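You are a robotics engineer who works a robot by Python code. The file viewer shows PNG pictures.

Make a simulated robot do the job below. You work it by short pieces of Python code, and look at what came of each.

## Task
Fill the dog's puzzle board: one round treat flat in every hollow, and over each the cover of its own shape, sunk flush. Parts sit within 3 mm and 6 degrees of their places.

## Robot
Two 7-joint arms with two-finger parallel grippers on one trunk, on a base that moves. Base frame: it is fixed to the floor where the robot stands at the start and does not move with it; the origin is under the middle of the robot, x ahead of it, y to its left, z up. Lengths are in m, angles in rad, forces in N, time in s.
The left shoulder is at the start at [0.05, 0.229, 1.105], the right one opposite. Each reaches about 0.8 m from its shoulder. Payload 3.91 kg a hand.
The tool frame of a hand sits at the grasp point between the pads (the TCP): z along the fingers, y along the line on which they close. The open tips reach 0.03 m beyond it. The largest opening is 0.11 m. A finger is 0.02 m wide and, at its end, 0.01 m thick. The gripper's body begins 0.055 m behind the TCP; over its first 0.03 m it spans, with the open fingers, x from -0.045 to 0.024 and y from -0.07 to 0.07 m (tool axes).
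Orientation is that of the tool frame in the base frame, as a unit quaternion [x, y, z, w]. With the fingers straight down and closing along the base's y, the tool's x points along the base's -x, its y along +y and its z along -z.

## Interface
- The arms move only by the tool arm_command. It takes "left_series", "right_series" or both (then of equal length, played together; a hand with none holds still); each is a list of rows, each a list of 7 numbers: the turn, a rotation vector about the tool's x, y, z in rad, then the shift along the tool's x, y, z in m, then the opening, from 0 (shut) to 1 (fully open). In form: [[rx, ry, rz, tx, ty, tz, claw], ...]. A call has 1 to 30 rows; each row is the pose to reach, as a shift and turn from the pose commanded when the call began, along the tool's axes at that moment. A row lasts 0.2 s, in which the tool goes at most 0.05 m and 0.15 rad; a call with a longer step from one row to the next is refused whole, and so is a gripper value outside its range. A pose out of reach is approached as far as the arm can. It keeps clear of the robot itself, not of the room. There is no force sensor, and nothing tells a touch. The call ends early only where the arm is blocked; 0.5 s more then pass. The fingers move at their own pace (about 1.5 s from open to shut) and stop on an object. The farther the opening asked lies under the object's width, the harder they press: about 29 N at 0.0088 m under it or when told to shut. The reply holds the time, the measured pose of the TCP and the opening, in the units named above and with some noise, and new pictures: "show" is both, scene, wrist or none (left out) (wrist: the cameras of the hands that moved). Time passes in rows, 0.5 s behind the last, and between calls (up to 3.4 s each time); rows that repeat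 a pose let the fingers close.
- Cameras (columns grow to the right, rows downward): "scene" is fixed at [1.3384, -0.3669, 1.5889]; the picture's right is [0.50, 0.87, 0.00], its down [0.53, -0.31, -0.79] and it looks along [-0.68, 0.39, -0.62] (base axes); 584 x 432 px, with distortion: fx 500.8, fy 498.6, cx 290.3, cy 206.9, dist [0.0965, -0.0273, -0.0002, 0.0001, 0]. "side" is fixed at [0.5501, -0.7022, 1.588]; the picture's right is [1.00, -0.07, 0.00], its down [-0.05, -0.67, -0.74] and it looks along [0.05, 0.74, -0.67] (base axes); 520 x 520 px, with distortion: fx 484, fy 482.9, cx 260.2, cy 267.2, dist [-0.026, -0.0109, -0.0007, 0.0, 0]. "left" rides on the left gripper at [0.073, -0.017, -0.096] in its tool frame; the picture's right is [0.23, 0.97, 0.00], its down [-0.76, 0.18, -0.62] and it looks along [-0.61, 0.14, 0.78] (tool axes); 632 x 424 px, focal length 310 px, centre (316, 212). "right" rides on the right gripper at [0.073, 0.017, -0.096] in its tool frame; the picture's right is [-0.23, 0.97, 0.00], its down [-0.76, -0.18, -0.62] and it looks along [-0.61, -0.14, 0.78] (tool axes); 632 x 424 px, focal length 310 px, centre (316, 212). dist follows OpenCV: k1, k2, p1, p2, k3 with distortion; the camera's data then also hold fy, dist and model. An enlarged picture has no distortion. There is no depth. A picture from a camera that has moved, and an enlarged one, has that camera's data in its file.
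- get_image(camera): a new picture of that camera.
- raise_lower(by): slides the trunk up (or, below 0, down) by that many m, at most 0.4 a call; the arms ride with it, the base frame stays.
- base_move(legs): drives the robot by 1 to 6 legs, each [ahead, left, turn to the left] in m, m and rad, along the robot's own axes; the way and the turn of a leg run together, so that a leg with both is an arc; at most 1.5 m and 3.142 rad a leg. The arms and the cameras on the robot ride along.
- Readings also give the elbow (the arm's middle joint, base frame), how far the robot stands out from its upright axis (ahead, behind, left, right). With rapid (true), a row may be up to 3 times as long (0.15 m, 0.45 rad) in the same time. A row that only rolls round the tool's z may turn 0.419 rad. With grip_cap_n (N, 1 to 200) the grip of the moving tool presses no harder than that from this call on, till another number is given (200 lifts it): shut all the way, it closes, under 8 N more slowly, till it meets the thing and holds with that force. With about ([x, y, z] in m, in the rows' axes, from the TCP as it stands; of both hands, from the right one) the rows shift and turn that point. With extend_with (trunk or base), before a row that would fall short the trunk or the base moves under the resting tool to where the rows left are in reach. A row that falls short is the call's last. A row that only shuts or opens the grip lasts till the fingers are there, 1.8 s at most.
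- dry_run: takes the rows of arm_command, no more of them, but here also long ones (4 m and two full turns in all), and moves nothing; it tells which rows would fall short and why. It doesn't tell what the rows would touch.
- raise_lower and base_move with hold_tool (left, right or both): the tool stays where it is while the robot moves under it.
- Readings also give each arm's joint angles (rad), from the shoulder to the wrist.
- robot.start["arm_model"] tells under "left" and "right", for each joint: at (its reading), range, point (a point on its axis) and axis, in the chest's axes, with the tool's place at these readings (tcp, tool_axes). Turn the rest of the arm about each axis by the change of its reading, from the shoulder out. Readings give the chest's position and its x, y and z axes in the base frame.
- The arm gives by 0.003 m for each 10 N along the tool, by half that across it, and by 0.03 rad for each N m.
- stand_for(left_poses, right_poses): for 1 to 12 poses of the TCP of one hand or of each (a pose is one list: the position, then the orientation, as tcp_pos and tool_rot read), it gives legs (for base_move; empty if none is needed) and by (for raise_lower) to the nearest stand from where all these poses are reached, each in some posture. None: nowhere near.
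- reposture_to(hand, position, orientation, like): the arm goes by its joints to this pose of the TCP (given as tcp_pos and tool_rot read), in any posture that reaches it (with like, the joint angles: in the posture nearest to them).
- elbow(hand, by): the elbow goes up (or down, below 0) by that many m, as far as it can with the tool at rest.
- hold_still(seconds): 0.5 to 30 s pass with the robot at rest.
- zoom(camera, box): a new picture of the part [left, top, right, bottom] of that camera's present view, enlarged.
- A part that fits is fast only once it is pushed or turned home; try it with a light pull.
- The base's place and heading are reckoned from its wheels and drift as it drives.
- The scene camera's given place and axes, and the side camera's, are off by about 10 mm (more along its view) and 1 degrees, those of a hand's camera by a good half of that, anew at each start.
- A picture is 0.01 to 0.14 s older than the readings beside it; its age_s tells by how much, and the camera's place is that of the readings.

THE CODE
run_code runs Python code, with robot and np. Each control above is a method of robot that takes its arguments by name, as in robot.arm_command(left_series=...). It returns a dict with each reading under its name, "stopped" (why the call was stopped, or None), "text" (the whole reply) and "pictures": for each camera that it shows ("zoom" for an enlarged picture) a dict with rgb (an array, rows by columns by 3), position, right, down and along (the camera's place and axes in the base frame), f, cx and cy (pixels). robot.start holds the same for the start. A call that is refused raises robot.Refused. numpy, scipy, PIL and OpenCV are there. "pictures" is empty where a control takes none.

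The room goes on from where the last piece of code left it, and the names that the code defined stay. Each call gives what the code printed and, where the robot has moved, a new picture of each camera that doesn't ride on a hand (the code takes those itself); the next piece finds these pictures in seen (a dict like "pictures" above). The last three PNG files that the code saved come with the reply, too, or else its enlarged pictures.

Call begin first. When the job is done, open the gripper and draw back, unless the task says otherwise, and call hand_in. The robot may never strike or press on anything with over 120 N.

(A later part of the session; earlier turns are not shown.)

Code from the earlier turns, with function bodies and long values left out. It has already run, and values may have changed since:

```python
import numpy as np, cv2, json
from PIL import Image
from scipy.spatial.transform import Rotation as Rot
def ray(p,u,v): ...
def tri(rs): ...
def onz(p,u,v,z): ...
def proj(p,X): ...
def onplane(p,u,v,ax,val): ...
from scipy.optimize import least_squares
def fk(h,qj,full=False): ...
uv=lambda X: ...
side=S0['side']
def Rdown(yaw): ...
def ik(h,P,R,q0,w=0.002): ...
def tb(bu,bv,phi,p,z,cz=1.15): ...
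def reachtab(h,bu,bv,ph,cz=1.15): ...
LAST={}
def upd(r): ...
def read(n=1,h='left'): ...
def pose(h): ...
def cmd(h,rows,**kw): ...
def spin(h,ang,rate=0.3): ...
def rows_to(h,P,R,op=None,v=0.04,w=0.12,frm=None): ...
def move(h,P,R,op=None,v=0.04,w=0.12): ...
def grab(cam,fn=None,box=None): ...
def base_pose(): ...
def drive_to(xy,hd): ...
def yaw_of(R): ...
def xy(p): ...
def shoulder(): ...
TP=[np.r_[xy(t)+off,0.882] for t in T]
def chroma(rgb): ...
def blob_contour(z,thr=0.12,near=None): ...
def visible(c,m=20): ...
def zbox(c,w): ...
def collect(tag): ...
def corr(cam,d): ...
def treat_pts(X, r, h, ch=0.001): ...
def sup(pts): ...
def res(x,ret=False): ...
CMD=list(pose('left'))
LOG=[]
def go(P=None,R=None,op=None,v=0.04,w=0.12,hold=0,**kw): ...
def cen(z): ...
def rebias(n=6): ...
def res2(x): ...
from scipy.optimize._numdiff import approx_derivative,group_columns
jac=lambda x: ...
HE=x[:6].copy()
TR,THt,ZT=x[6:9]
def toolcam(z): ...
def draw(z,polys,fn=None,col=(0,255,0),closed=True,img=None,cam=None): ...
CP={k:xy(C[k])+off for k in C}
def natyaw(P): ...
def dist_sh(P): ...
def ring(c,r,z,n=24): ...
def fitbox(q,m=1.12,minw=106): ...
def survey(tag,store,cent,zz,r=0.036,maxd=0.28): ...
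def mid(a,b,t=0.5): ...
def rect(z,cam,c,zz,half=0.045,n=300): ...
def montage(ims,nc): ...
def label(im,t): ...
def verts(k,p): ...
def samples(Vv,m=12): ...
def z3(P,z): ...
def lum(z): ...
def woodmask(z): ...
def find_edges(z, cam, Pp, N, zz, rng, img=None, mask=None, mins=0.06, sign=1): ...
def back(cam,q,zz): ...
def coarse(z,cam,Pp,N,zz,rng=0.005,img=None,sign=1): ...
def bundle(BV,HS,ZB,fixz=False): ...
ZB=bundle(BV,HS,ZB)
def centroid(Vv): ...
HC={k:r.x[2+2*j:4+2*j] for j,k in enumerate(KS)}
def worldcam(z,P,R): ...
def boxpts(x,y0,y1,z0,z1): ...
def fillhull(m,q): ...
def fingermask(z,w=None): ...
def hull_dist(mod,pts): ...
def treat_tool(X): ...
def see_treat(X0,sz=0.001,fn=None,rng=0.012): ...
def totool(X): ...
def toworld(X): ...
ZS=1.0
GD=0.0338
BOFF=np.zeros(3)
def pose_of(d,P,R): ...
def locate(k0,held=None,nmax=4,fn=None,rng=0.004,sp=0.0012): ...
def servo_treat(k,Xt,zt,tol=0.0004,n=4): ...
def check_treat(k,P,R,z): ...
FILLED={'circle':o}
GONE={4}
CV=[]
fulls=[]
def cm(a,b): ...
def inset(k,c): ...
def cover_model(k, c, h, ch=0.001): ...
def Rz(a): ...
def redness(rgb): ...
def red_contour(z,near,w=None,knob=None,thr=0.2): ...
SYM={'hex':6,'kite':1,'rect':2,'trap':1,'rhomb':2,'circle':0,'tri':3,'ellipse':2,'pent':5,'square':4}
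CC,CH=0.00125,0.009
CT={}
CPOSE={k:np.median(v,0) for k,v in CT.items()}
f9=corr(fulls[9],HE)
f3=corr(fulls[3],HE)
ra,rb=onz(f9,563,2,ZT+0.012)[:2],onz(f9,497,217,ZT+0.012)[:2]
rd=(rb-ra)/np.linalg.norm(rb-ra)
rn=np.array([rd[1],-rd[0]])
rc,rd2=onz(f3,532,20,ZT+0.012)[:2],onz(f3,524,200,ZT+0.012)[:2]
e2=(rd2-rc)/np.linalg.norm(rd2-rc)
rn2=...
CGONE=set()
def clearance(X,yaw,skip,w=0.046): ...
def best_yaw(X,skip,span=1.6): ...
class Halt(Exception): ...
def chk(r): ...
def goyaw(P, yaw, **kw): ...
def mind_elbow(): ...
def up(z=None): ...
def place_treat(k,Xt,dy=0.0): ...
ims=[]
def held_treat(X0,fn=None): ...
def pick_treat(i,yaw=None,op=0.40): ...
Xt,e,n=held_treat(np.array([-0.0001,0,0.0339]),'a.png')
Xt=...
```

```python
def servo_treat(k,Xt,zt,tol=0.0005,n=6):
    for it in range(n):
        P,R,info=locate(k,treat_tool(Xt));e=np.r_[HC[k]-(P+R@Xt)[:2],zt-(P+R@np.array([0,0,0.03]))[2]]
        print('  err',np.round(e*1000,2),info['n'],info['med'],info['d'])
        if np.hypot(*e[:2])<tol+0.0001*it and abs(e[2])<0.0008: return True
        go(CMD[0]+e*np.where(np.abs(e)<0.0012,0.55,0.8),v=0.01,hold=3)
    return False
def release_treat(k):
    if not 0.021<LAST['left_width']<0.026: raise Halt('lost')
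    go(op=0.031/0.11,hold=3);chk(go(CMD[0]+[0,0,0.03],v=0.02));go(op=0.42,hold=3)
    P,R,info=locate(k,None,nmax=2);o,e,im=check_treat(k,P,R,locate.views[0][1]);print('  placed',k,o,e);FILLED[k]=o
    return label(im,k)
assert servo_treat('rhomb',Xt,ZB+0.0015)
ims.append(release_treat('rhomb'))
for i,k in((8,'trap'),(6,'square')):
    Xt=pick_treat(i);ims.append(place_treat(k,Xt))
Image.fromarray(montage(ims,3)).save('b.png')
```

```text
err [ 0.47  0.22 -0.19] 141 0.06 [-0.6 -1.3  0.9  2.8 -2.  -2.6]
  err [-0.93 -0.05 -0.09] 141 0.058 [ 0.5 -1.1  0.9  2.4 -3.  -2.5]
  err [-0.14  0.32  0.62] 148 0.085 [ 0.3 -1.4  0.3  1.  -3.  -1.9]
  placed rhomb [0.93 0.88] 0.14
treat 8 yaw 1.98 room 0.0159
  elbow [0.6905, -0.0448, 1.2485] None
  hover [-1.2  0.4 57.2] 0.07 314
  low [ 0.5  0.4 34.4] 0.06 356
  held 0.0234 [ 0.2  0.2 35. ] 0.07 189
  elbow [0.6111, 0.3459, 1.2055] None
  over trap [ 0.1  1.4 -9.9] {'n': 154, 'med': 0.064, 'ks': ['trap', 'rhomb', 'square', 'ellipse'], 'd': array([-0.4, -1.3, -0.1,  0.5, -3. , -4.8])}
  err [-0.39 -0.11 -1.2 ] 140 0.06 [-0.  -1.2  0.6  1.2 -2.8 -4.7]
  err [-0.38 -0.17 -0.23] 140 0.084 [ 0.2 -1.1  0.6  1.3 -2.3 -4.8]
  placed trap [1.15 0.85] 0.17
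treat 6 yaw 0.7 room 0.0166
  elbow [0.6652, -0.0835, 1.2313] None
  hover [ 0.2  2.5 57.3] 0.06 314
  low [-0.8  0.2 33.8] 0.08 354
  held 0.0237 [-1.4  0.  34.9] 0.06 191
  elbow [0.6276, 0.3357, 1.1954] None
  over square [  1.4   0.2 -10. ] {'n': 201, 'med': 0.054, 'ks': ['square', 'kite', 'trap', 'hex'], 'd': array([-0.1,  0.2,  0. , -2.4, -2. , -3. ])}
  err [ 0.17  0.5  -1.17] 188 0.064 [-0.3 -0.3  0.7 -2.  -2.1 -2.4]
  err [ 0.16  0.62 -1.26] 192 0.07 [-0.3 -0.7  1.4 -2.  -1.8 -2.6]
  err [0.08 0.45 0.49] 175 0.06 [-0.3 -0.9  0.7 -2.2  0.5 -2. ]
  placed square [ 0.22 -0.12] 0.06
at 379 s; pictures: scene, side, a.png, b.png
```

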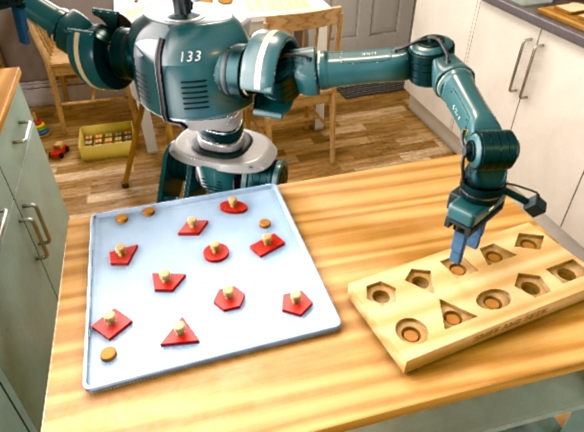

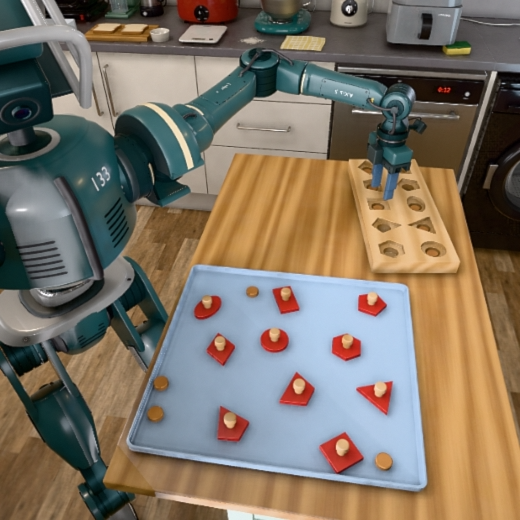

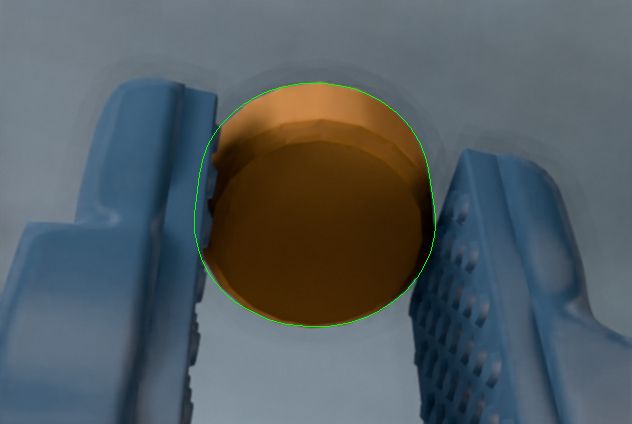

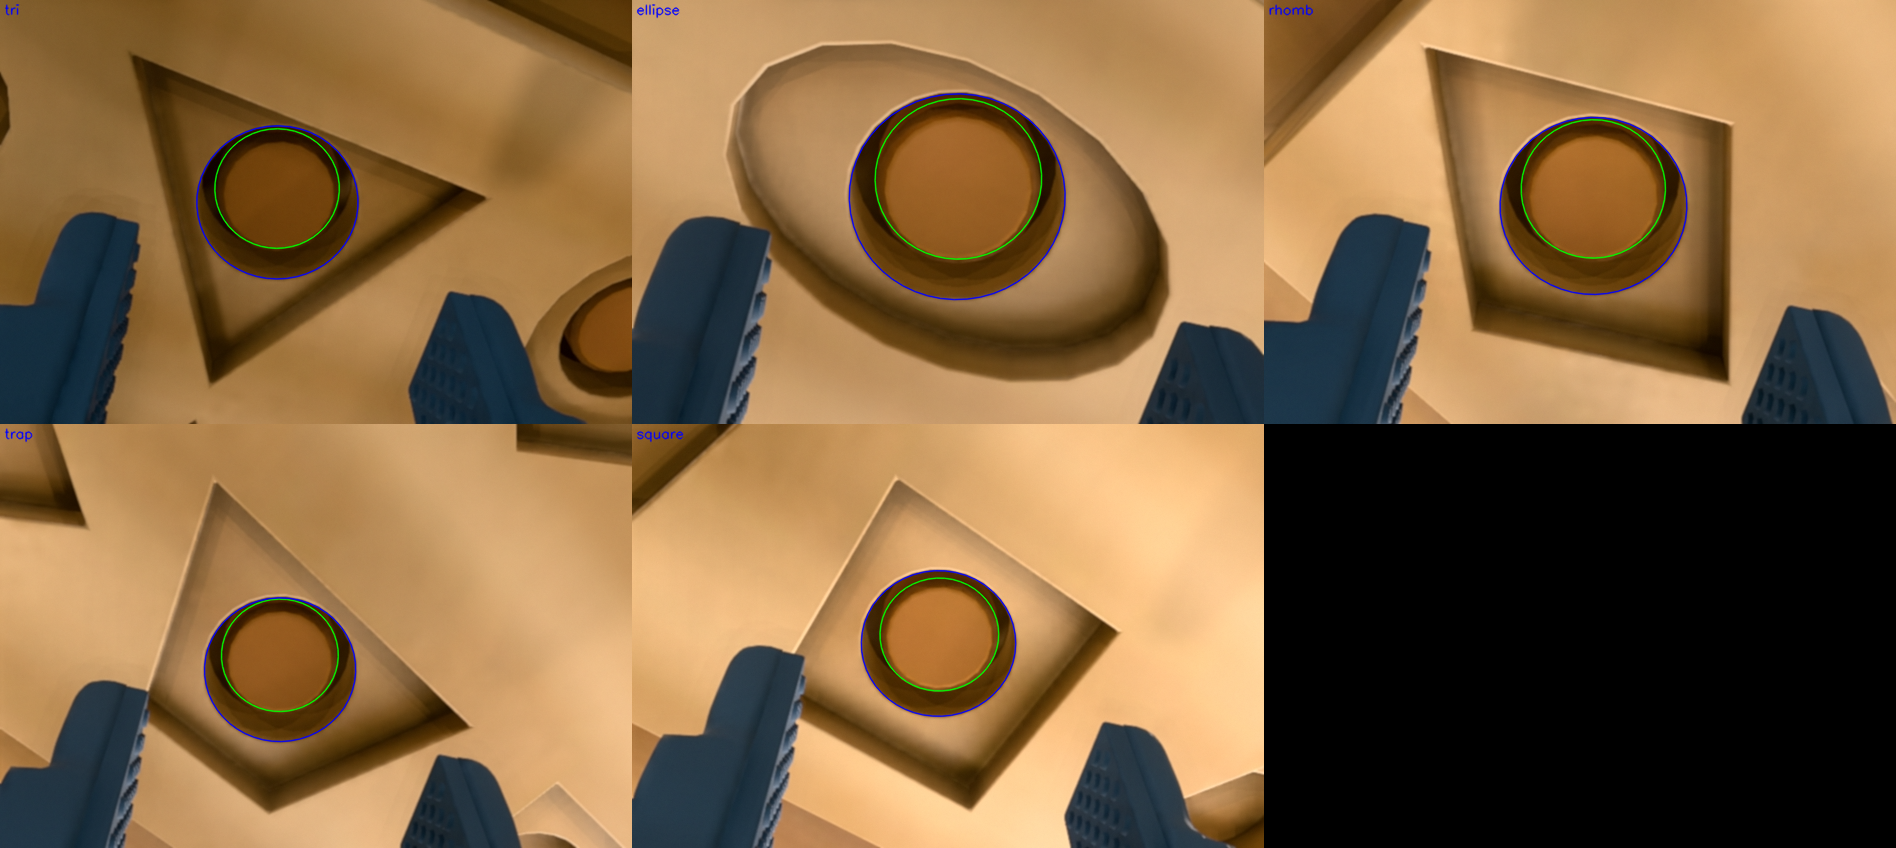

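```python
ims=[]
for i,k in((9,'hex'),(7,'kite')):
    Xt=pick_treat(i);ims.append(place_treat(k,Xt))
Image.fromarray(montage(ims,2)).save('b.png')
```

```text
treat 9 yaw 1.83 room 0.0011
  hover [-0.1  2.2 58.6] 0.07 313
  low [ 0.1  0.6 33.3] 0.06 356
  held 0.0233 [-0.9  0.2 33.8] 0.06 184
  elbow [0.6878, 0.2727, 1.1547] None
  over hex [ -0.1  -0.3 -11.2] {'n': 113, 'med': 0.053, 'ks': ['hex', 'kite'], 'd': array([ 1. ,  0.4,  1.2, -1.7, -1.7, -2.9])}
  err [0.25 0.5  0.01] 109 0.052 [ 0.7 -0.   0.7 -2.  -1.8 -2.9]
  err [ 0.25  0.56 -0.09] 110 0.047 [ 0.6 -0.4  0.8 -1.8 -2.1 -3.1]
  err [ 0.24  0.53 -0.1 ] 109 0.049 [ 0.5 -0.7  0.8 -2.  -1.6 -2.6]
  placed hex [ 0.26 -0.28] 0.06
treat 7 yaw -0.22 room 0.006
  elbow [0.646, -0.1173, 1.2363] None
  hover [ 2.2  1.7 57. ] 0.06 321
  low [ 0.3  0.2 34.4] 0.06 356
  held 0.0233 [-0.1 -0.  35. ] 0.06 190
  elbow [0.6542, 0.3093, 1.215] None
  over kite [ -0.6   0.7 -10.6] {'n': 162, 'med': 0.048, 'ks': ['kite', 'square', 'hex'], 'd': array([ 0.6, -0.7,  0.6,  1.5, -4. , -2.5])}
  err [ 0.77 -0.69  0.11] 112 0.25 [-0. -0.  0.  0.  0.  0.]
  err [ 0.42 -0.26 -0.58] 152 0.049 [-0.2 -0.1  0.6  1.3 -3.7 -2.2]
  placed kite [ 0.67 -0.43] 0.1
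at 434 s; pictures: scene, side, a.png, b.png
```

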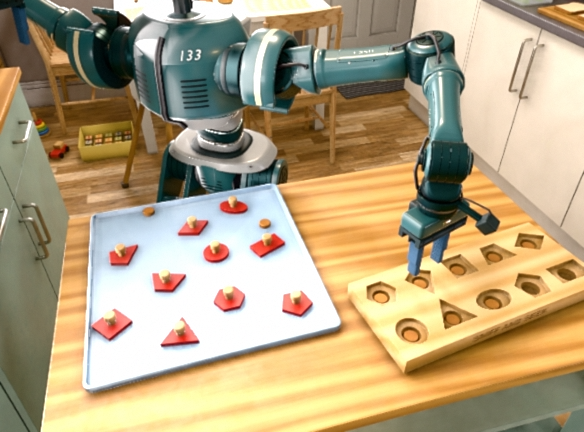

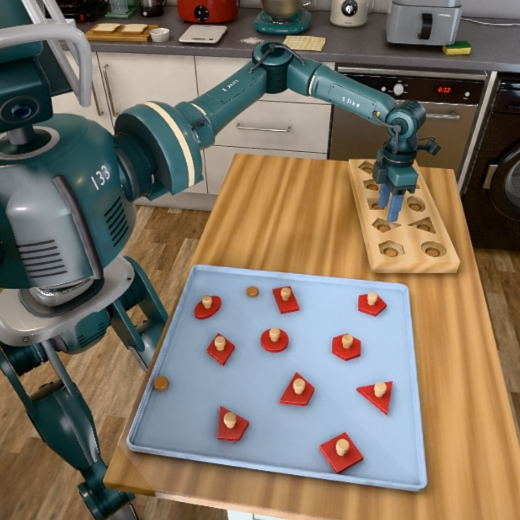

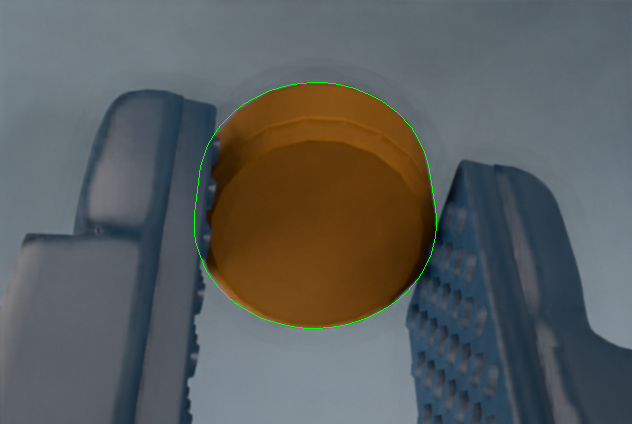

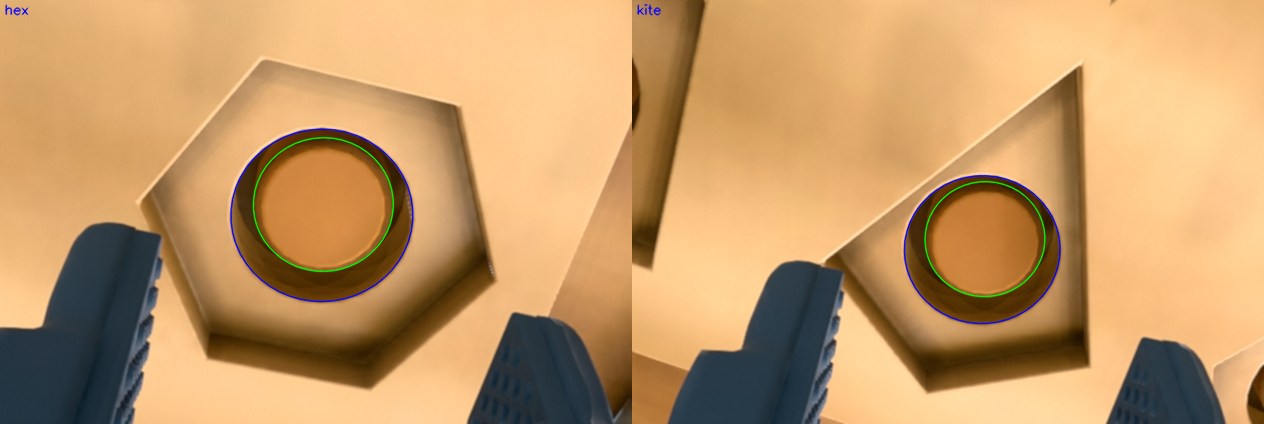

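```python
_lsq=least_squares
def least_squares(f,x0,**kw):
    x0=np.array(x0,float)
    if np.linalg.norm(x0)<3e-4: x0=x0+2e-4
    return _lsq(f,x0,**kw)
yw=np.arctan2(-rd[0],rd[1]);print(yw)
up();goyaw([*TP[5][:2],ZS],yw,op=0.36);mind_elbow()
chk(go([*TP[5][:2],ZT+0.056],v=0.025,hold=3))
Xt,e,n=see_treat(totool([*TP[5][:2],ZT]));print(Xt,e,n)
Xw=toworld(Xt);chk(go(Xw+[0,0,0.052],hold=3))
z=grab('left',None,zbox((338,140),230));tc=toolcam(z)
w=LAST['left_width']
draw(z,[np.array([[-.01,sg*w/2,h],[.01,sg*w/2,h],[.01,sg*(w/2+.011),h],[-.01,sg*(w/2+.011),h]]) for sg in(1,-1) for h in (0.048,)],'a.png',cam=tc)
c=proj(side,[*TP[5][:2],0.9])[0];grab('side','b.png',[c[0]-45,c[1]-65,c[0]+55,c[1]+35]);print(LAST['left_joint angles'])
```

```text
-0.22557982476408253
  elbow [0.6705, -0.093, 1.222] None
[0.00170015 0.00204532 0.05736469] 0.07909726404169254 317
[1.695, 0.244, -1.744, 2.14, -1.548, 1.388, -0.597]
at 445 s; pictures: scene, side, a.png, b.png
```

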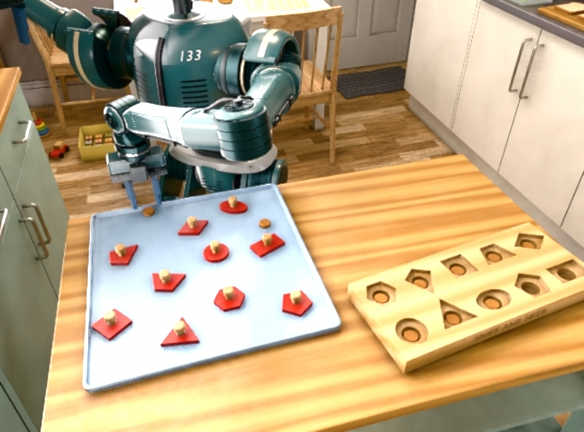

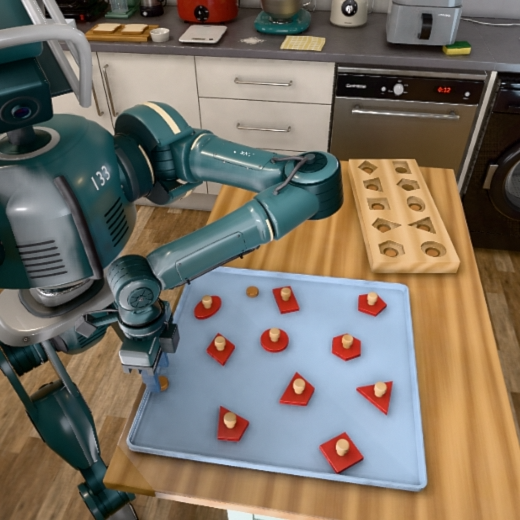

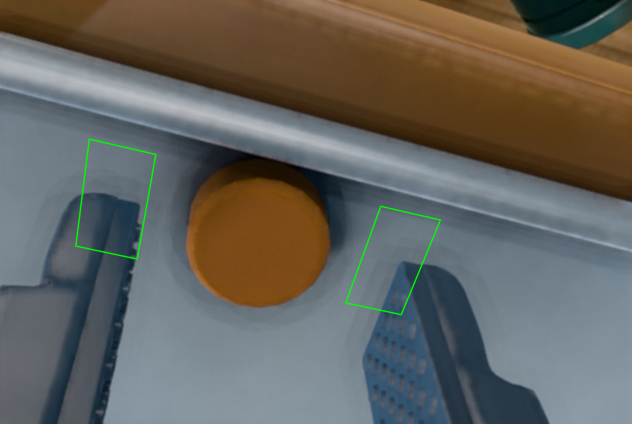

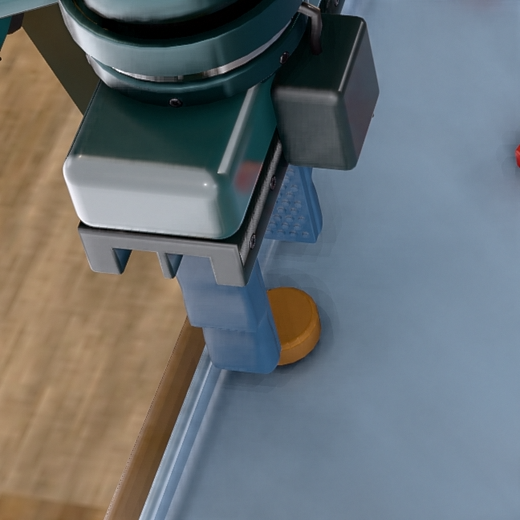

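```python
TP[5]=Xw+[0,0,THt/2]
Xt=pick_treat(5,yaw=yw,op=0.36)
up(1.03);m_=xy([0.74,0.02]);goyaw([*m_,1.03],natyaw(m_));mind_elbow()
def shift_base(bu,bv):
    b0=base_pose();r=drive_to(xy([bu,bv]),b0[2]);read();b1=base_pose()
    Rr=Rz(b1[2]-b0[2]);CMD[0]=Rr@(CMD[0]-[b0[0],b0[1],0])+[b1[0],b1[1],0];CMD[1]=Rr@CMD[1];LOG.clear()
    P,R=pose('left');print('base',uv(b1),b1[2],'reading - cmd',np.round((P-CMD[0])*1000,1),np.round(Rot.from_matrix(R@CMD[1].T).as_rotvec()*1000,1),LAST['left_width'])
    return r
r=shift_base(0.215,0.185);print(r['text'])
```

```text
hover [ 0.   0.5 57. ] 0.08 316
  low [-0.7  0.2 34.1] 0.1 355
  held 0.0234 [-1.   0.1 34.5] 0.06 186
base [0.21666895 0.18987895] -0.883 reading - cmd [-1.9 -0.5  2.2] [-5.2 -2.3 -0.9] 0.0234
time_s: 460.4
left_tcp_pos: [0.7529, -0.0277, 1.0322]
left_tool_rot: [0.932, -0.363, 0.002, 0.002]
left_width: 0.0234
left_joint angles: [1.977, 1.035, -1.852, 1.862, -1.358, 1.578, 0.939]
left_elbow: [0.7687, 0.2702, 1.2142]
right_tcp_pos: [0.1972, -0.2519, 1.2345]
right_tool_rot: [0.96, 0.27, -0.064, 0.034]
right_width: 0.11
right_joint angles: [2.962, 1.045, -2.119, 2.08, -0.773, 2.0, -0.473]
right_elbow: [-0.0632, -0.2508, 1.3161]
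trunk travel left (down, up): [-0.369, 0.134]
robot x, y, heading: [0.2572, 0.1292, -0.883]
stands out: [0.534, 0.295, 0.554, 0.558]
chest position: [0.2569, 0.1286, 1.1494]
chest axes: [[0.6353, -0.7723, 0.0001], [0.7723, 0.6353, -0.0003], [0.0001, 0.0003, 1.0]]
at 461 s; pictures: scene, side, a.png
```

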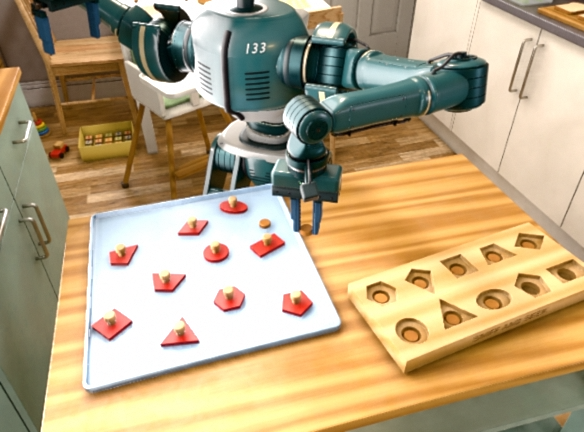

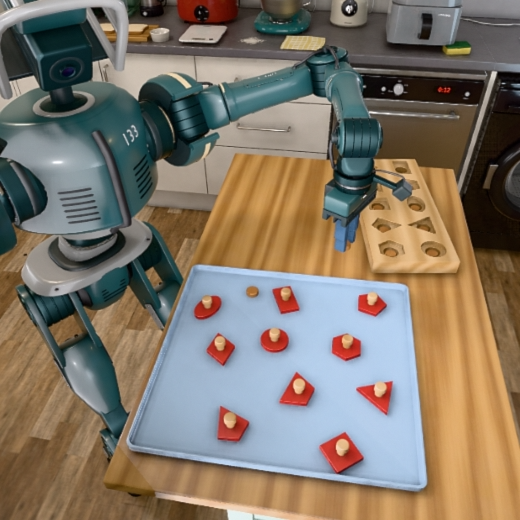

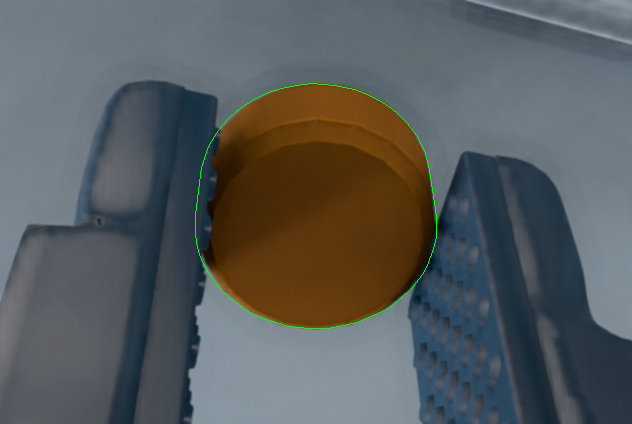

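```python
def refix(ks,held=None,z_=0.985):
    A=[];B=[]
    for k in ks:
        goyaw([*HC[k],z_+0.02],natyaw(HC[k]));chk(go([*HC[k],z_],hold=3))
        P,R,info=locate(k,held,rng=0.010,sp=0.003);print(k,info,np.round(LOG[-1]*1000,1));A.append(CMD[0].copy());B.append(P)
    return np.array(A),np.array(B)
A_,B_=refix(['hex','ellipse','rhomb'],treat_tool(Xt))
```

```text
hex {'n': 157, 'med': 0.051, 'ks': ['hex', 'kite', 'square'], 'd': array([-1.1, -5.1,  0.3, -5.4, -2. , -3.9])} [-0.5 -3.6 -0.5 -4.3 -1.1 -3.3]
ellipse {'n': 199, 'med': 0.059, 'ks': ['ellipse', 'pent', 'tri', 'square'], 'd': array([-2. , -6.9,  1.5, -1. , -2.3, -5.4])} [-1.3 -4.2  1.3 -0.1 -4.  -3.1]
rhomb {'n': 232, 'med': 0.061, 'ks': ['rhomb', 'trap', 'pent', 'square'], 'd': array([-2. , -5.8,  0.8, -3. , -3.6, -5. ])} [-1.4 -2.   0.5 -5.3 -4.9 -4.8]
at 469 s; pictures: scene, side, 910_zoom.png, 911_zoom.png, 912_zoom.png
```

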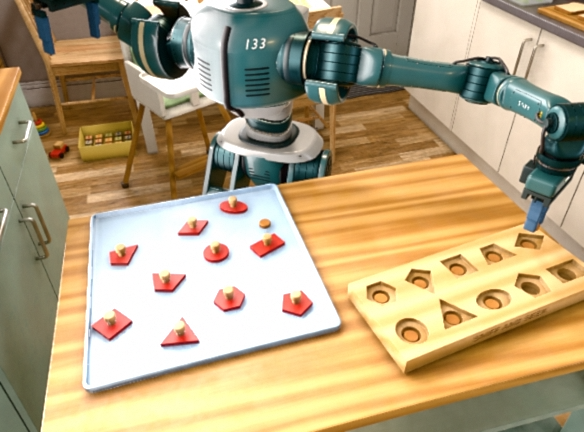

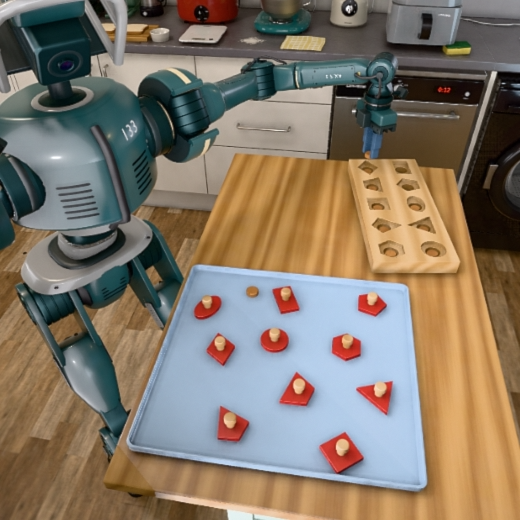

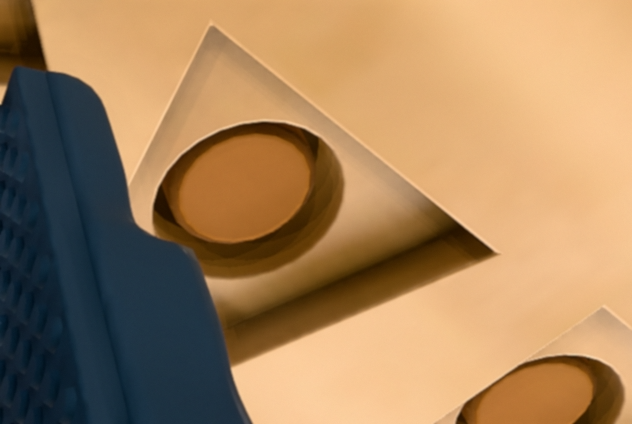

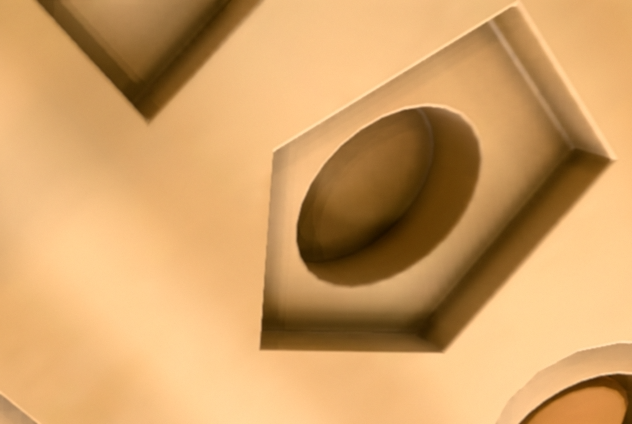

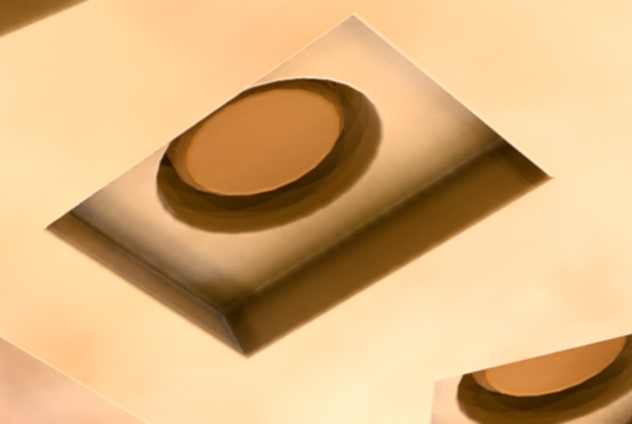

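```python
def adjust(dp,dr):
    CMD[0]=CMD[0]+np.array(dp)/1000;CMD[1]=Rot.from_rotvec(np.array(dr)/1000).as_matrix()@CMD[1];LOG.clear()
adjust([-2.0,-5.8,0.8],[-2.2,-2.6,-4.5])
ims=[place_treat('pent',Xt)]
Xt=pick_treat(0);ims.append(place_treat('rect',Xt))
Image.fromarray(montage(ims,2)).save('b.png')
P,R,info=locate('rect',None,nmax=2,fn='c.png');print(info)
```

```text
elbow [0.7233, 0.4074, 1.1678] None
  over pent [ 0.9  0.7 -9.5] {'n': 170, 'med': 0.053, 'ks': ['pent', 'ellipse', 'rect', 'trap'], 'd': array([ 0. , -0.4, -0.5, -2.4, -2.9, -0.4])}
  err [-0.89 -0.52 -1.28] 161 0.076 [ 0.9  0.1  0.3 -2.2 -3.6 -0.6]
  err [ 0.22 -0.68  0.15] 160 0.089 [ 0.3  0.5 -0.1 -2.3 -3.5 -0.4]
  err [-0.17  0.73  0.13] 154 0.054 [ 0.6 -0.5 -0.2 -1.9 -3.4 -0.8]
  err [-0.67 -0.24  0.2 ] 159 0.052 [ 1.1  0.1 -0.3 -2.2 -3.5 -0.4]
  placed pent [0.95 0.21] 0.05
treat 0 yaw 2.38 room 0.0154
  hover [-2.3  0.8 57. ] 0.08 312
  low [ 0.4  0.1 33.9] 0.08 356
  held 0.0233 [-0.2  0.3 34.9] 0.06 188
  over rect [-0.  -0.5 -9.9] {'n': 158, 'med': 0.099, 'ks': ['rect', 'pent', 'rhomb', 'ellipse'], 'd': array([ 0.1,  0.8, -0.1, -1.5, -3.6,  0.2])}
  err [-0.43 -0.19 -0.84] 153 0.092 [ 0.5  1.   0.2 -1.2 -3.6 -0.5]
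  err [0.11 0.56 0.16] 152 0.094 [ 0.2  0.4 -0.3 -1.4 -3.6 -0.1]
  placed rect [0.97 0.1 ] 0.12
{'n': 91, 'med': 0.048, 'ks': ['rect', 'pent'], 'd': array([-0.1,  0.3,  0.1, -2.4, -2.4, -2.3])}
at 501 s; pictures: scene, side, a.png, b.png, c.png
```

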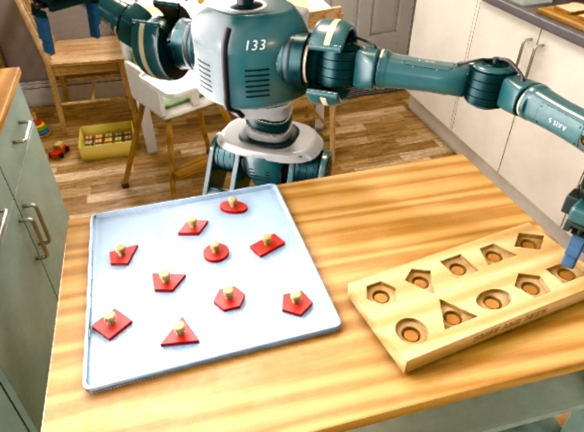

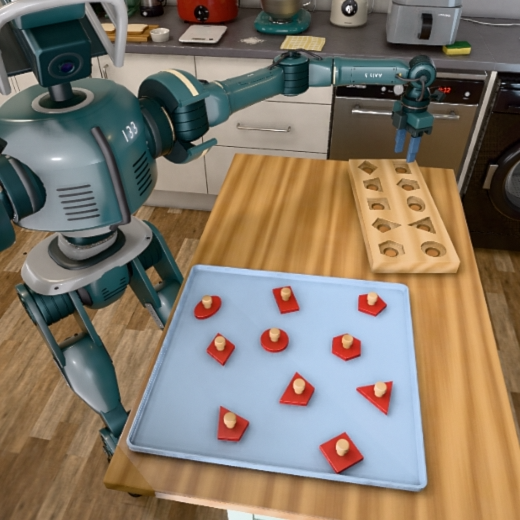

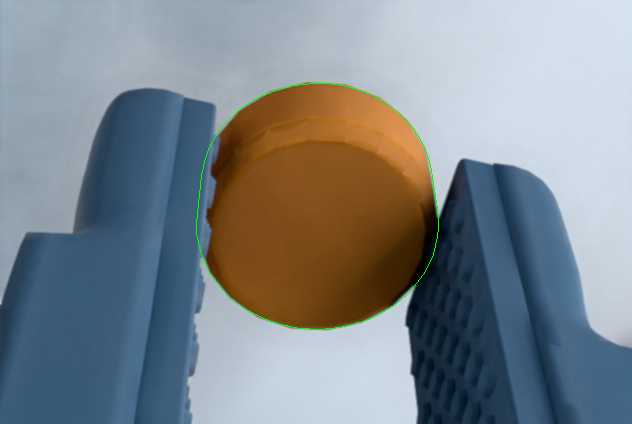

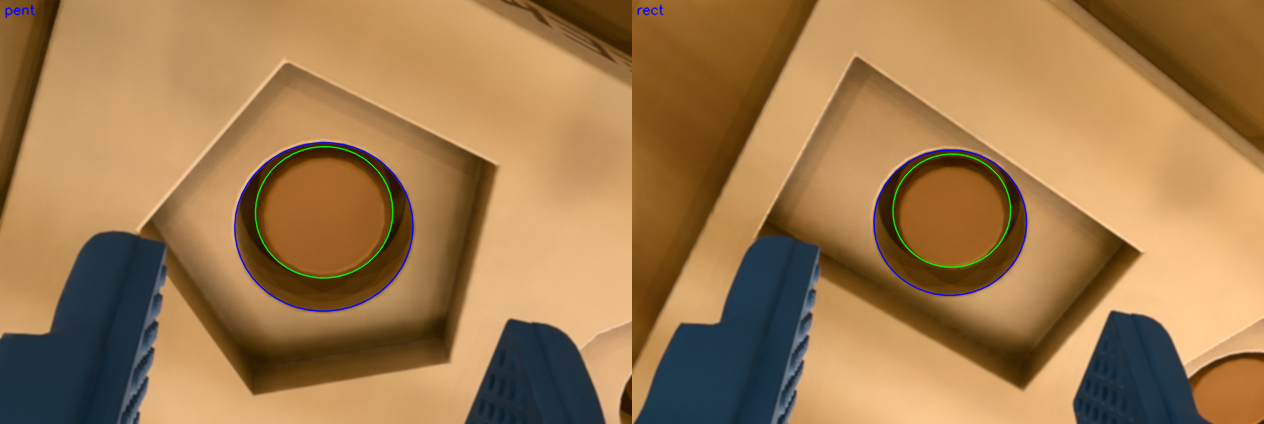

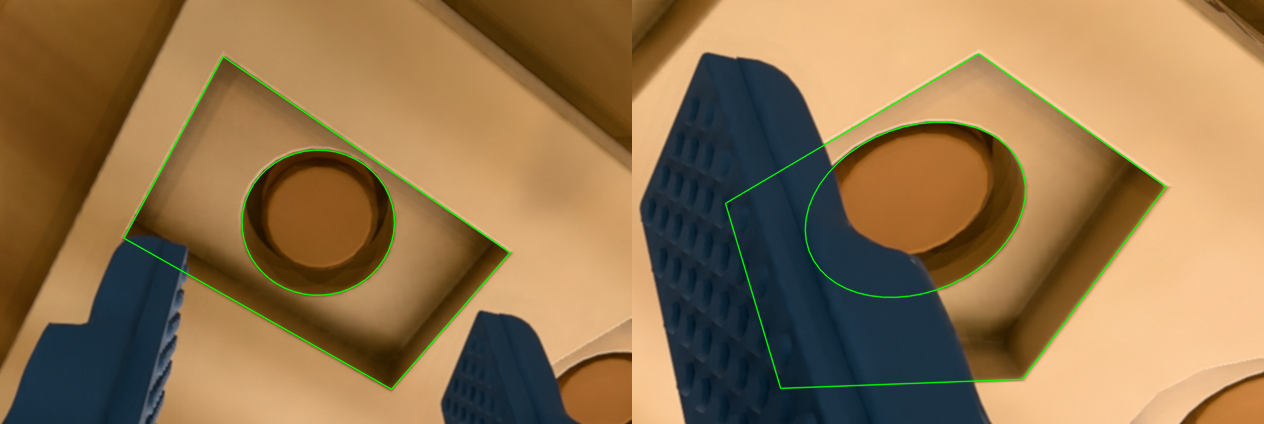

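```python
RD0=Rdown(0);FULL={'f':309.6,'cx':316.,'cy':212.}
def cover_R(p): # p = x,y,z,theta,tx,ty in the tool frame
    return Rot.from_rotvec([p[4],p[5],0]).as_matrix()@RD0.T@Rz(p[3])
def cover_tool(k,p,c=None): return p[:3]+cover_model(k,CC if c is None else c,CH)@cover_R(p).T
def knob_tool(p): return p[:3]+np.vstack([ring((0,0),0.0098,h,16) for h in(0.018,0.031)]+[ring((0,0),0.007,0.009,16)])@cover_R(p).T
def see_cover(k,p0,sz=0.0007,gate=None,fn=None,search=False,st=0.003):
    p0=np.array(p0,float);tc=toolcam(FULL)
    q=proj(tc,cover_tool(k,p0) if not search else p0[:3]+ring((0,0),0.04,0));z=grab('left',None,fitbox(np.clip(q,[0,0],[632,424]),1.15 if gate else 1.35));tc=toolcam(z)
    m=(redness(z['rgb'])>0.2).astype(np.uint8);fm=fingermask(z);mm=(p0[:3]-tc['position'])@tc['along']/z['f']
    if gate is None:
        n,lab,st_,ce=cv2.connectedComponentsWithStats(m);pr=proj(tc,p0[:3])[0]
        i=min([i for i in range(1,n) if st_[i,4]>4000],key=lambda i:np.hypot(*(ce[i]-pr)));m=(lab==i).astype(np.uint8)
        o,d=ray(tc,*ce[i]);p0[:2]=(o+d*(p0[2]-0.005-o[2])/d[2])[:2]
    kk=np.vstack([c[:,0] for c in cv2.findContours(m,cv2.RETR_EXTERNAL,cv2.CHAIN_APPROX_NONE)[0]])
    fillhull(fm,proj(tc,knob_tool(p0)))
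    if gate is None: kk=kk[hull_dist(kk.astype(float),kk.astype(float))>-3]
    kk=kk[(fm[kk[:,1],kk[:,0]]==0)&(kk[:,0]>1)&(kk[:,0]<630)&(kk[:,1]>1)&(kk[:,1]<422)][::2]+0.5
    dist=lambda p,M:(hull_dist(proj(tc,p[:3]+M@cover_R(p).T),kk)+0.4)*mm
    M=cover_model(k,CC,CH)
    if gate is not None: kk=kk[np.abs(dist(p0,M))<gate]
    if search:
        cand=np.arange(0,2*np.pi/max(SYM[k],1),0.08);p0[3]=cand[np.argmin([np.mean(dist(np.r_[p0[:3],a,0,0],M)**2) for a in cand])]
    def f(p):
        e=dist(p,M)/0.00012
        return np.r_[np.sign(e)*np.sqrt(np.log1p(e*e))*0.15,(p[2]-p0[2])/sz,(p[3]-p0[3])/(0.3 if SYM[k] else 0.001),p[4:]/st]
    def f0(p): return np.r_[dist(p,M)/0.002,(p[2]-p0[2])/0.0001,(p[3]-p0[3])/(1 if SYM[k] else 0.001),p[4:]/0.001]
    stp=[2e-5,2e-5,2e-5,5e-4,5e-4,5e-4];xs=[.001,.001,.001,.03,.03,.03]
    p=least_squares(f0,p0,x_scale=xs,loss='soft_l1',f_scale=0.2,jac=lambda p:approx_derivative(f0,p,abs_step=stp,method='2-point'),max_nfev=20).x
    p=least_squares(f,p,x_scale=xs,jac=lambda p:approx_derivative(f,p,abs_step=stp),max_nfev=30).x
    e=dist(p,M)
    im=z['rgb'].copy();q=proj(tc,cover_tool(k,p))-.5;cv2.polylines(im,[cv2.convexHull(np.round(q).astype(np.int32))],True,(0,255,0),1)
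    for a in kk[np.abs(e)>0.0003]: cv2.circle(im,(int(a[0]),int(a[1])),1,(0,0,255),-1)
    if fn: Image.fromarray(im).save(fn)
    see_cover.im=im;see_cover.z=z
    return p,round(float(np.median(np.abs(e)))*1000,3),round(float(np.mean(np.abs(e)<0.0003)),2),len(kk)
def sp(p): return np.round(p[:3]*1000,2).tolist(),np.round(np.degrees(p[3:]),2).tolist()
GC=0.043
k='circle';X=np.r_[CPOSE[k][:2],ZT];yw=natyaw(X)
up();goyaw([*X[:2],ZS],yw,op=0.40);mind_elbow()
chk(go(X+[0,0,0.075],v=0.025,hold=3))
p,e,fr,n=see_cover(k,[0,0,0.0755,0,0,0],fn='a.png');print(sp(p),e,fr,n)
Xw=toworld(p[:3]);chk(go(Xw+[0,0,GC+0.012],v=0.02));chk(go(Xw+[0,0,GC],v=0.008,hold=3))
p,e,fr,n=see_cover(k,[0,0,GC,0,0,0],fn='b.png',gate=0.003);print(sp(p),e,fr,n,CMD[0][2]-ZT,np.round(LOG[-1]*1000,1))
```

```text
([-0.84, 1.04, 75.79], [-0.0, 0.01, 0.01]) 0.08 0.95 422
([0.0, 0.67, 43.32], [-0.0, 0.01, 0.01]) 0.063 0.95 328 0.04221108088085879 [ 1.9  2.5  1.3 -1.6  1.1  3. ]
at 509 s; pictures: scene, side, a.png, b.png
```

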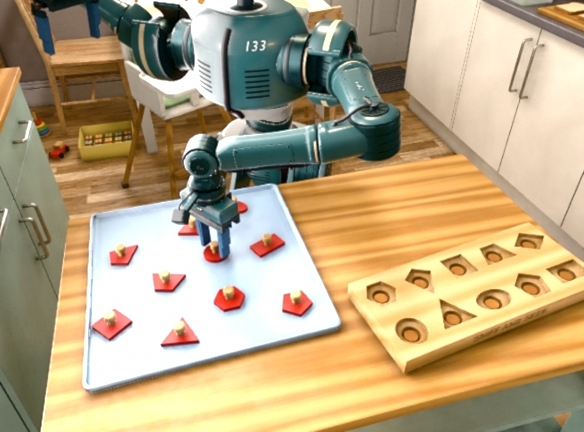

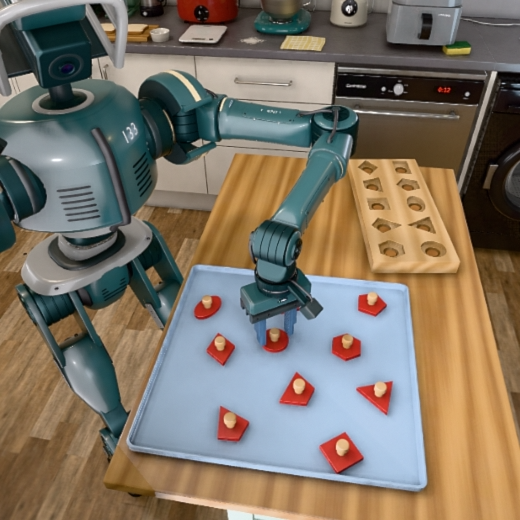

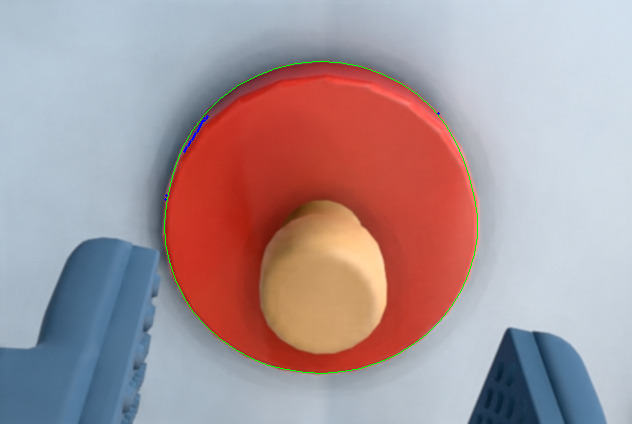

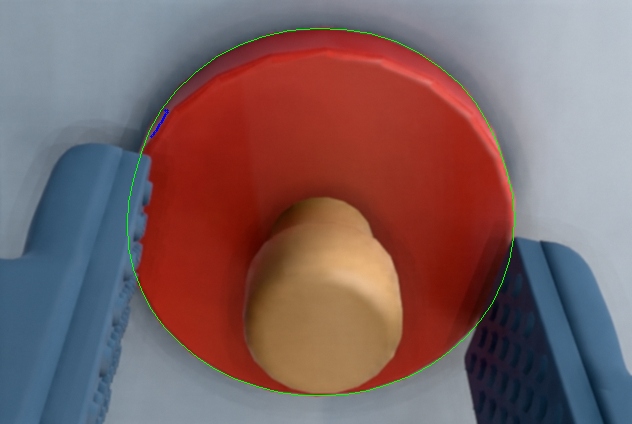

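```python
r=go(op=0.0,hold=4,grip_cap_n=18);print(r['left_width'])
p1,e,fr,n=see_cover(k,p,gate=0.002,sz=0.0003);print(sp(p1),e,fr,n)
r=chk(go(CMD[0]+[0,0,0.03],v=0.015,hold=2));print(r['left_width'])
p2,e,fr,n=see_cover(k,p1,gate=0.002,sz=0.0003,fn='a.png',st=0.02);print(sp(p2),e,fr,n)
def cover_err(k,p,P,R,h):
    X=P+R@p[:3];Rc=R@cover_R(p);a=np.arctan2(Rc[1,0],Rc[0,0]);s_=2*np.pi/SYM[k] if SYM[k] else None
    a=0 if s_ is None else (a+s_/2)%s_-s_/2
    return np.r_[HC[k]-X[:2],ZB+h-X[2]],-a,np.degrees(np.arccos(min(1,Rc[2,2])))
def heldpts(k,p): return np.vstack([cover_tool(k,p,CC-0.0004),knob_tool(p)])
up();goyaw([*HC[k],ZS],natyaw(HC[k])-0.2);mind_elbow()
chk(go([*HC[k],ZB+GC+0.015],v=0.02,hold=3))
p3,e,fr,n=see_cover(k,p2,gate=0.0015,sz=0.0003,fn='b.png',st=0.02);print(sp(p3),e,fr,n)
P,R,info=locate(k,heldpts(k,p3),fn='c.png');print(info,cover_err(k,p3,P,R,0.015))
```

```text
0.0178
([-0.02, 0.04, 43.32], [-0.0, -0.0, -0.0]) 0.063 0.92 275
0.0178
([-0.16, 0.02, 43.36], [-0.0, -0.12, -0.29]) 0.083 0.89 269
([-0.34, -0.01, 43.33], [-0.0, -0.12, -0.02]) 0.166 0.74 233
{'n': 104, 'med': 0.049, 'ks': ['circle', 'tri', 'hex', 'kite'], 'd': array([ 2.2,  0.4, -0.4, -1. , -0.3, -0.6])} (array([-0.00189884, -0.00056208,  0.0007741 ]), 0, np.float64(0.1614029326149967))
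at 517 s; pictures: scene, side, a.png, b.png, c.png
```

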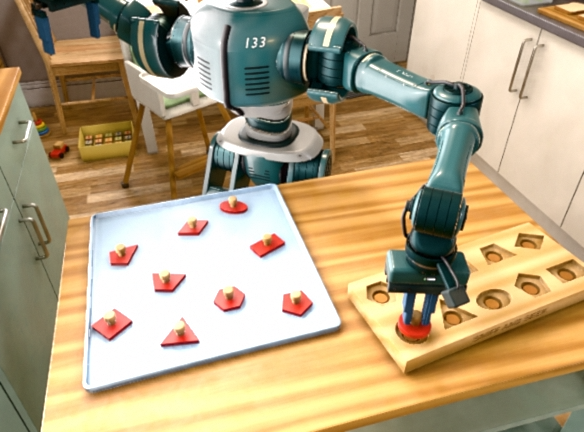

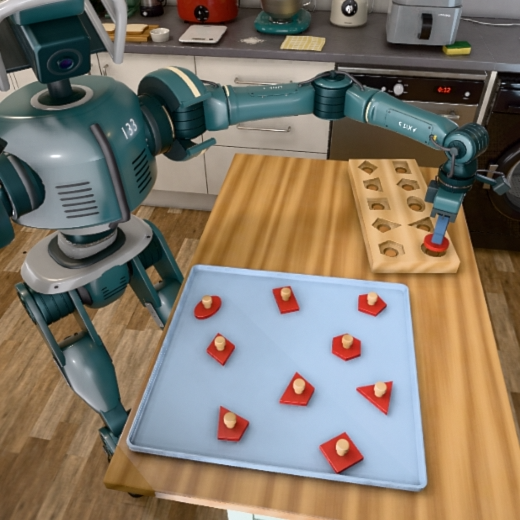

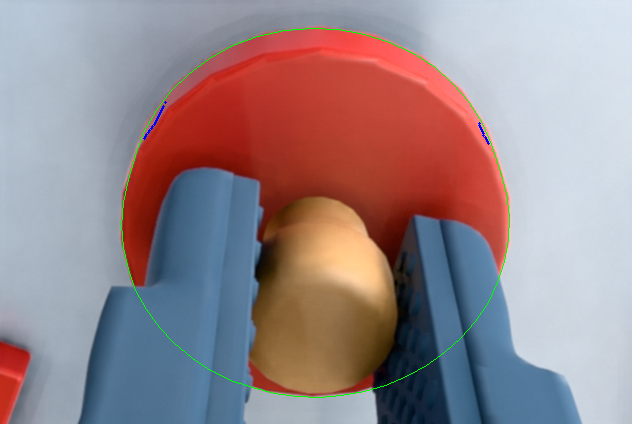

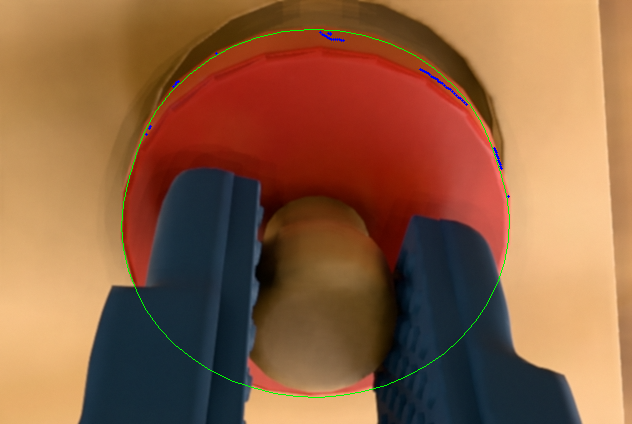

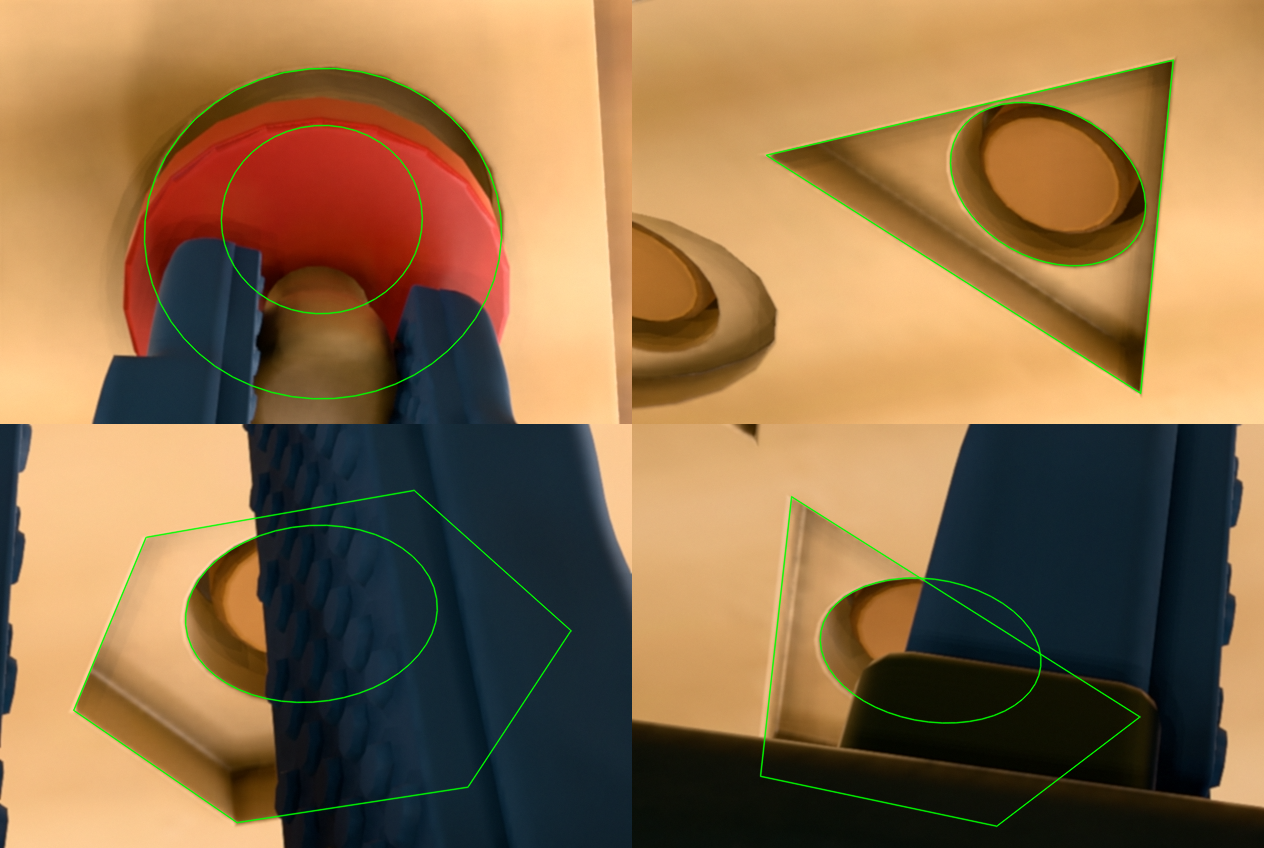

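```python
def nudge(e,a=0.0,v=0.008,gain=True):
    if gain: e=e*np.where(np.abs(e)<0.0012,0.55,0.8)
    return chk(go(CMD[0]+e,Rz(a)@CMD[1],v=v,hold=3))
def servo_cover(k,p,h,tol=0.00035,n=7,ztol=0.001):
    for it in range(n):
        P,R,info=locate(k,heldpts(k,p));e,a,t=cover_err(k,p,P,R,h)
        print('  err',np.round(e*1000,2),round(np.degrees(a),2),'tilt',round(t,2),info['n'],info['med'],info['d'])
        if info['med']>0.15 or info['n']<25: raise Halt('board fit')
        if np.hypot(*e[:2])<tol+0.00005*it and abs(e[2])<ztol and abs(a)<0.008: return True
        nudge(e,a*0.9 if abs(a)>0.003 else 0)
    return False
p=p2
e,a,t=cover_err(k,p,P,R,0.003);nudge(e,a,gain=False)
print(servo_cover(k,p,0.002))
chk(go(CMD[0]+[0,0,-0.006],v=0.002,hold=3))
P,R,info=locate(k,heldpts(k,p),fn='a.png',nmax=2);print(info,cover_err(k,p,P,R,-0.004))
c=proj(side,[*HC[k],ZB])[0];c=np.array([433,248]);grab('side','b.png',[c[0]-43,c[1]-50,c[0]+43,c[1]+36]);
```

```text
err [ 0.51 -0.52 -1.72] 0.0 tilt 0.34 145 0.056 [ 1.7  1.   0.3 -2.6  0.2 -0.1]
  err [-0.34 -0.06 -0.6 ] 0.0 tilt 0.35 128 0.054 [ 2.3  0.8  0.5 -2.6  0.4 -0.2]
True
{'n': 56, 'med': 0.047, 'ks': ['circle', 'tri'], 'd': array([ 2.3,  0.6,  0.3,  0.4, -1.5, -0.3])} (array([-4.70668903e-04, -6.23931892e-06, -3.62770984e-04]), 0, np.float64(0.24144444394039286))
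at 520 s; pictures: scene, side, a.png, b.png
```

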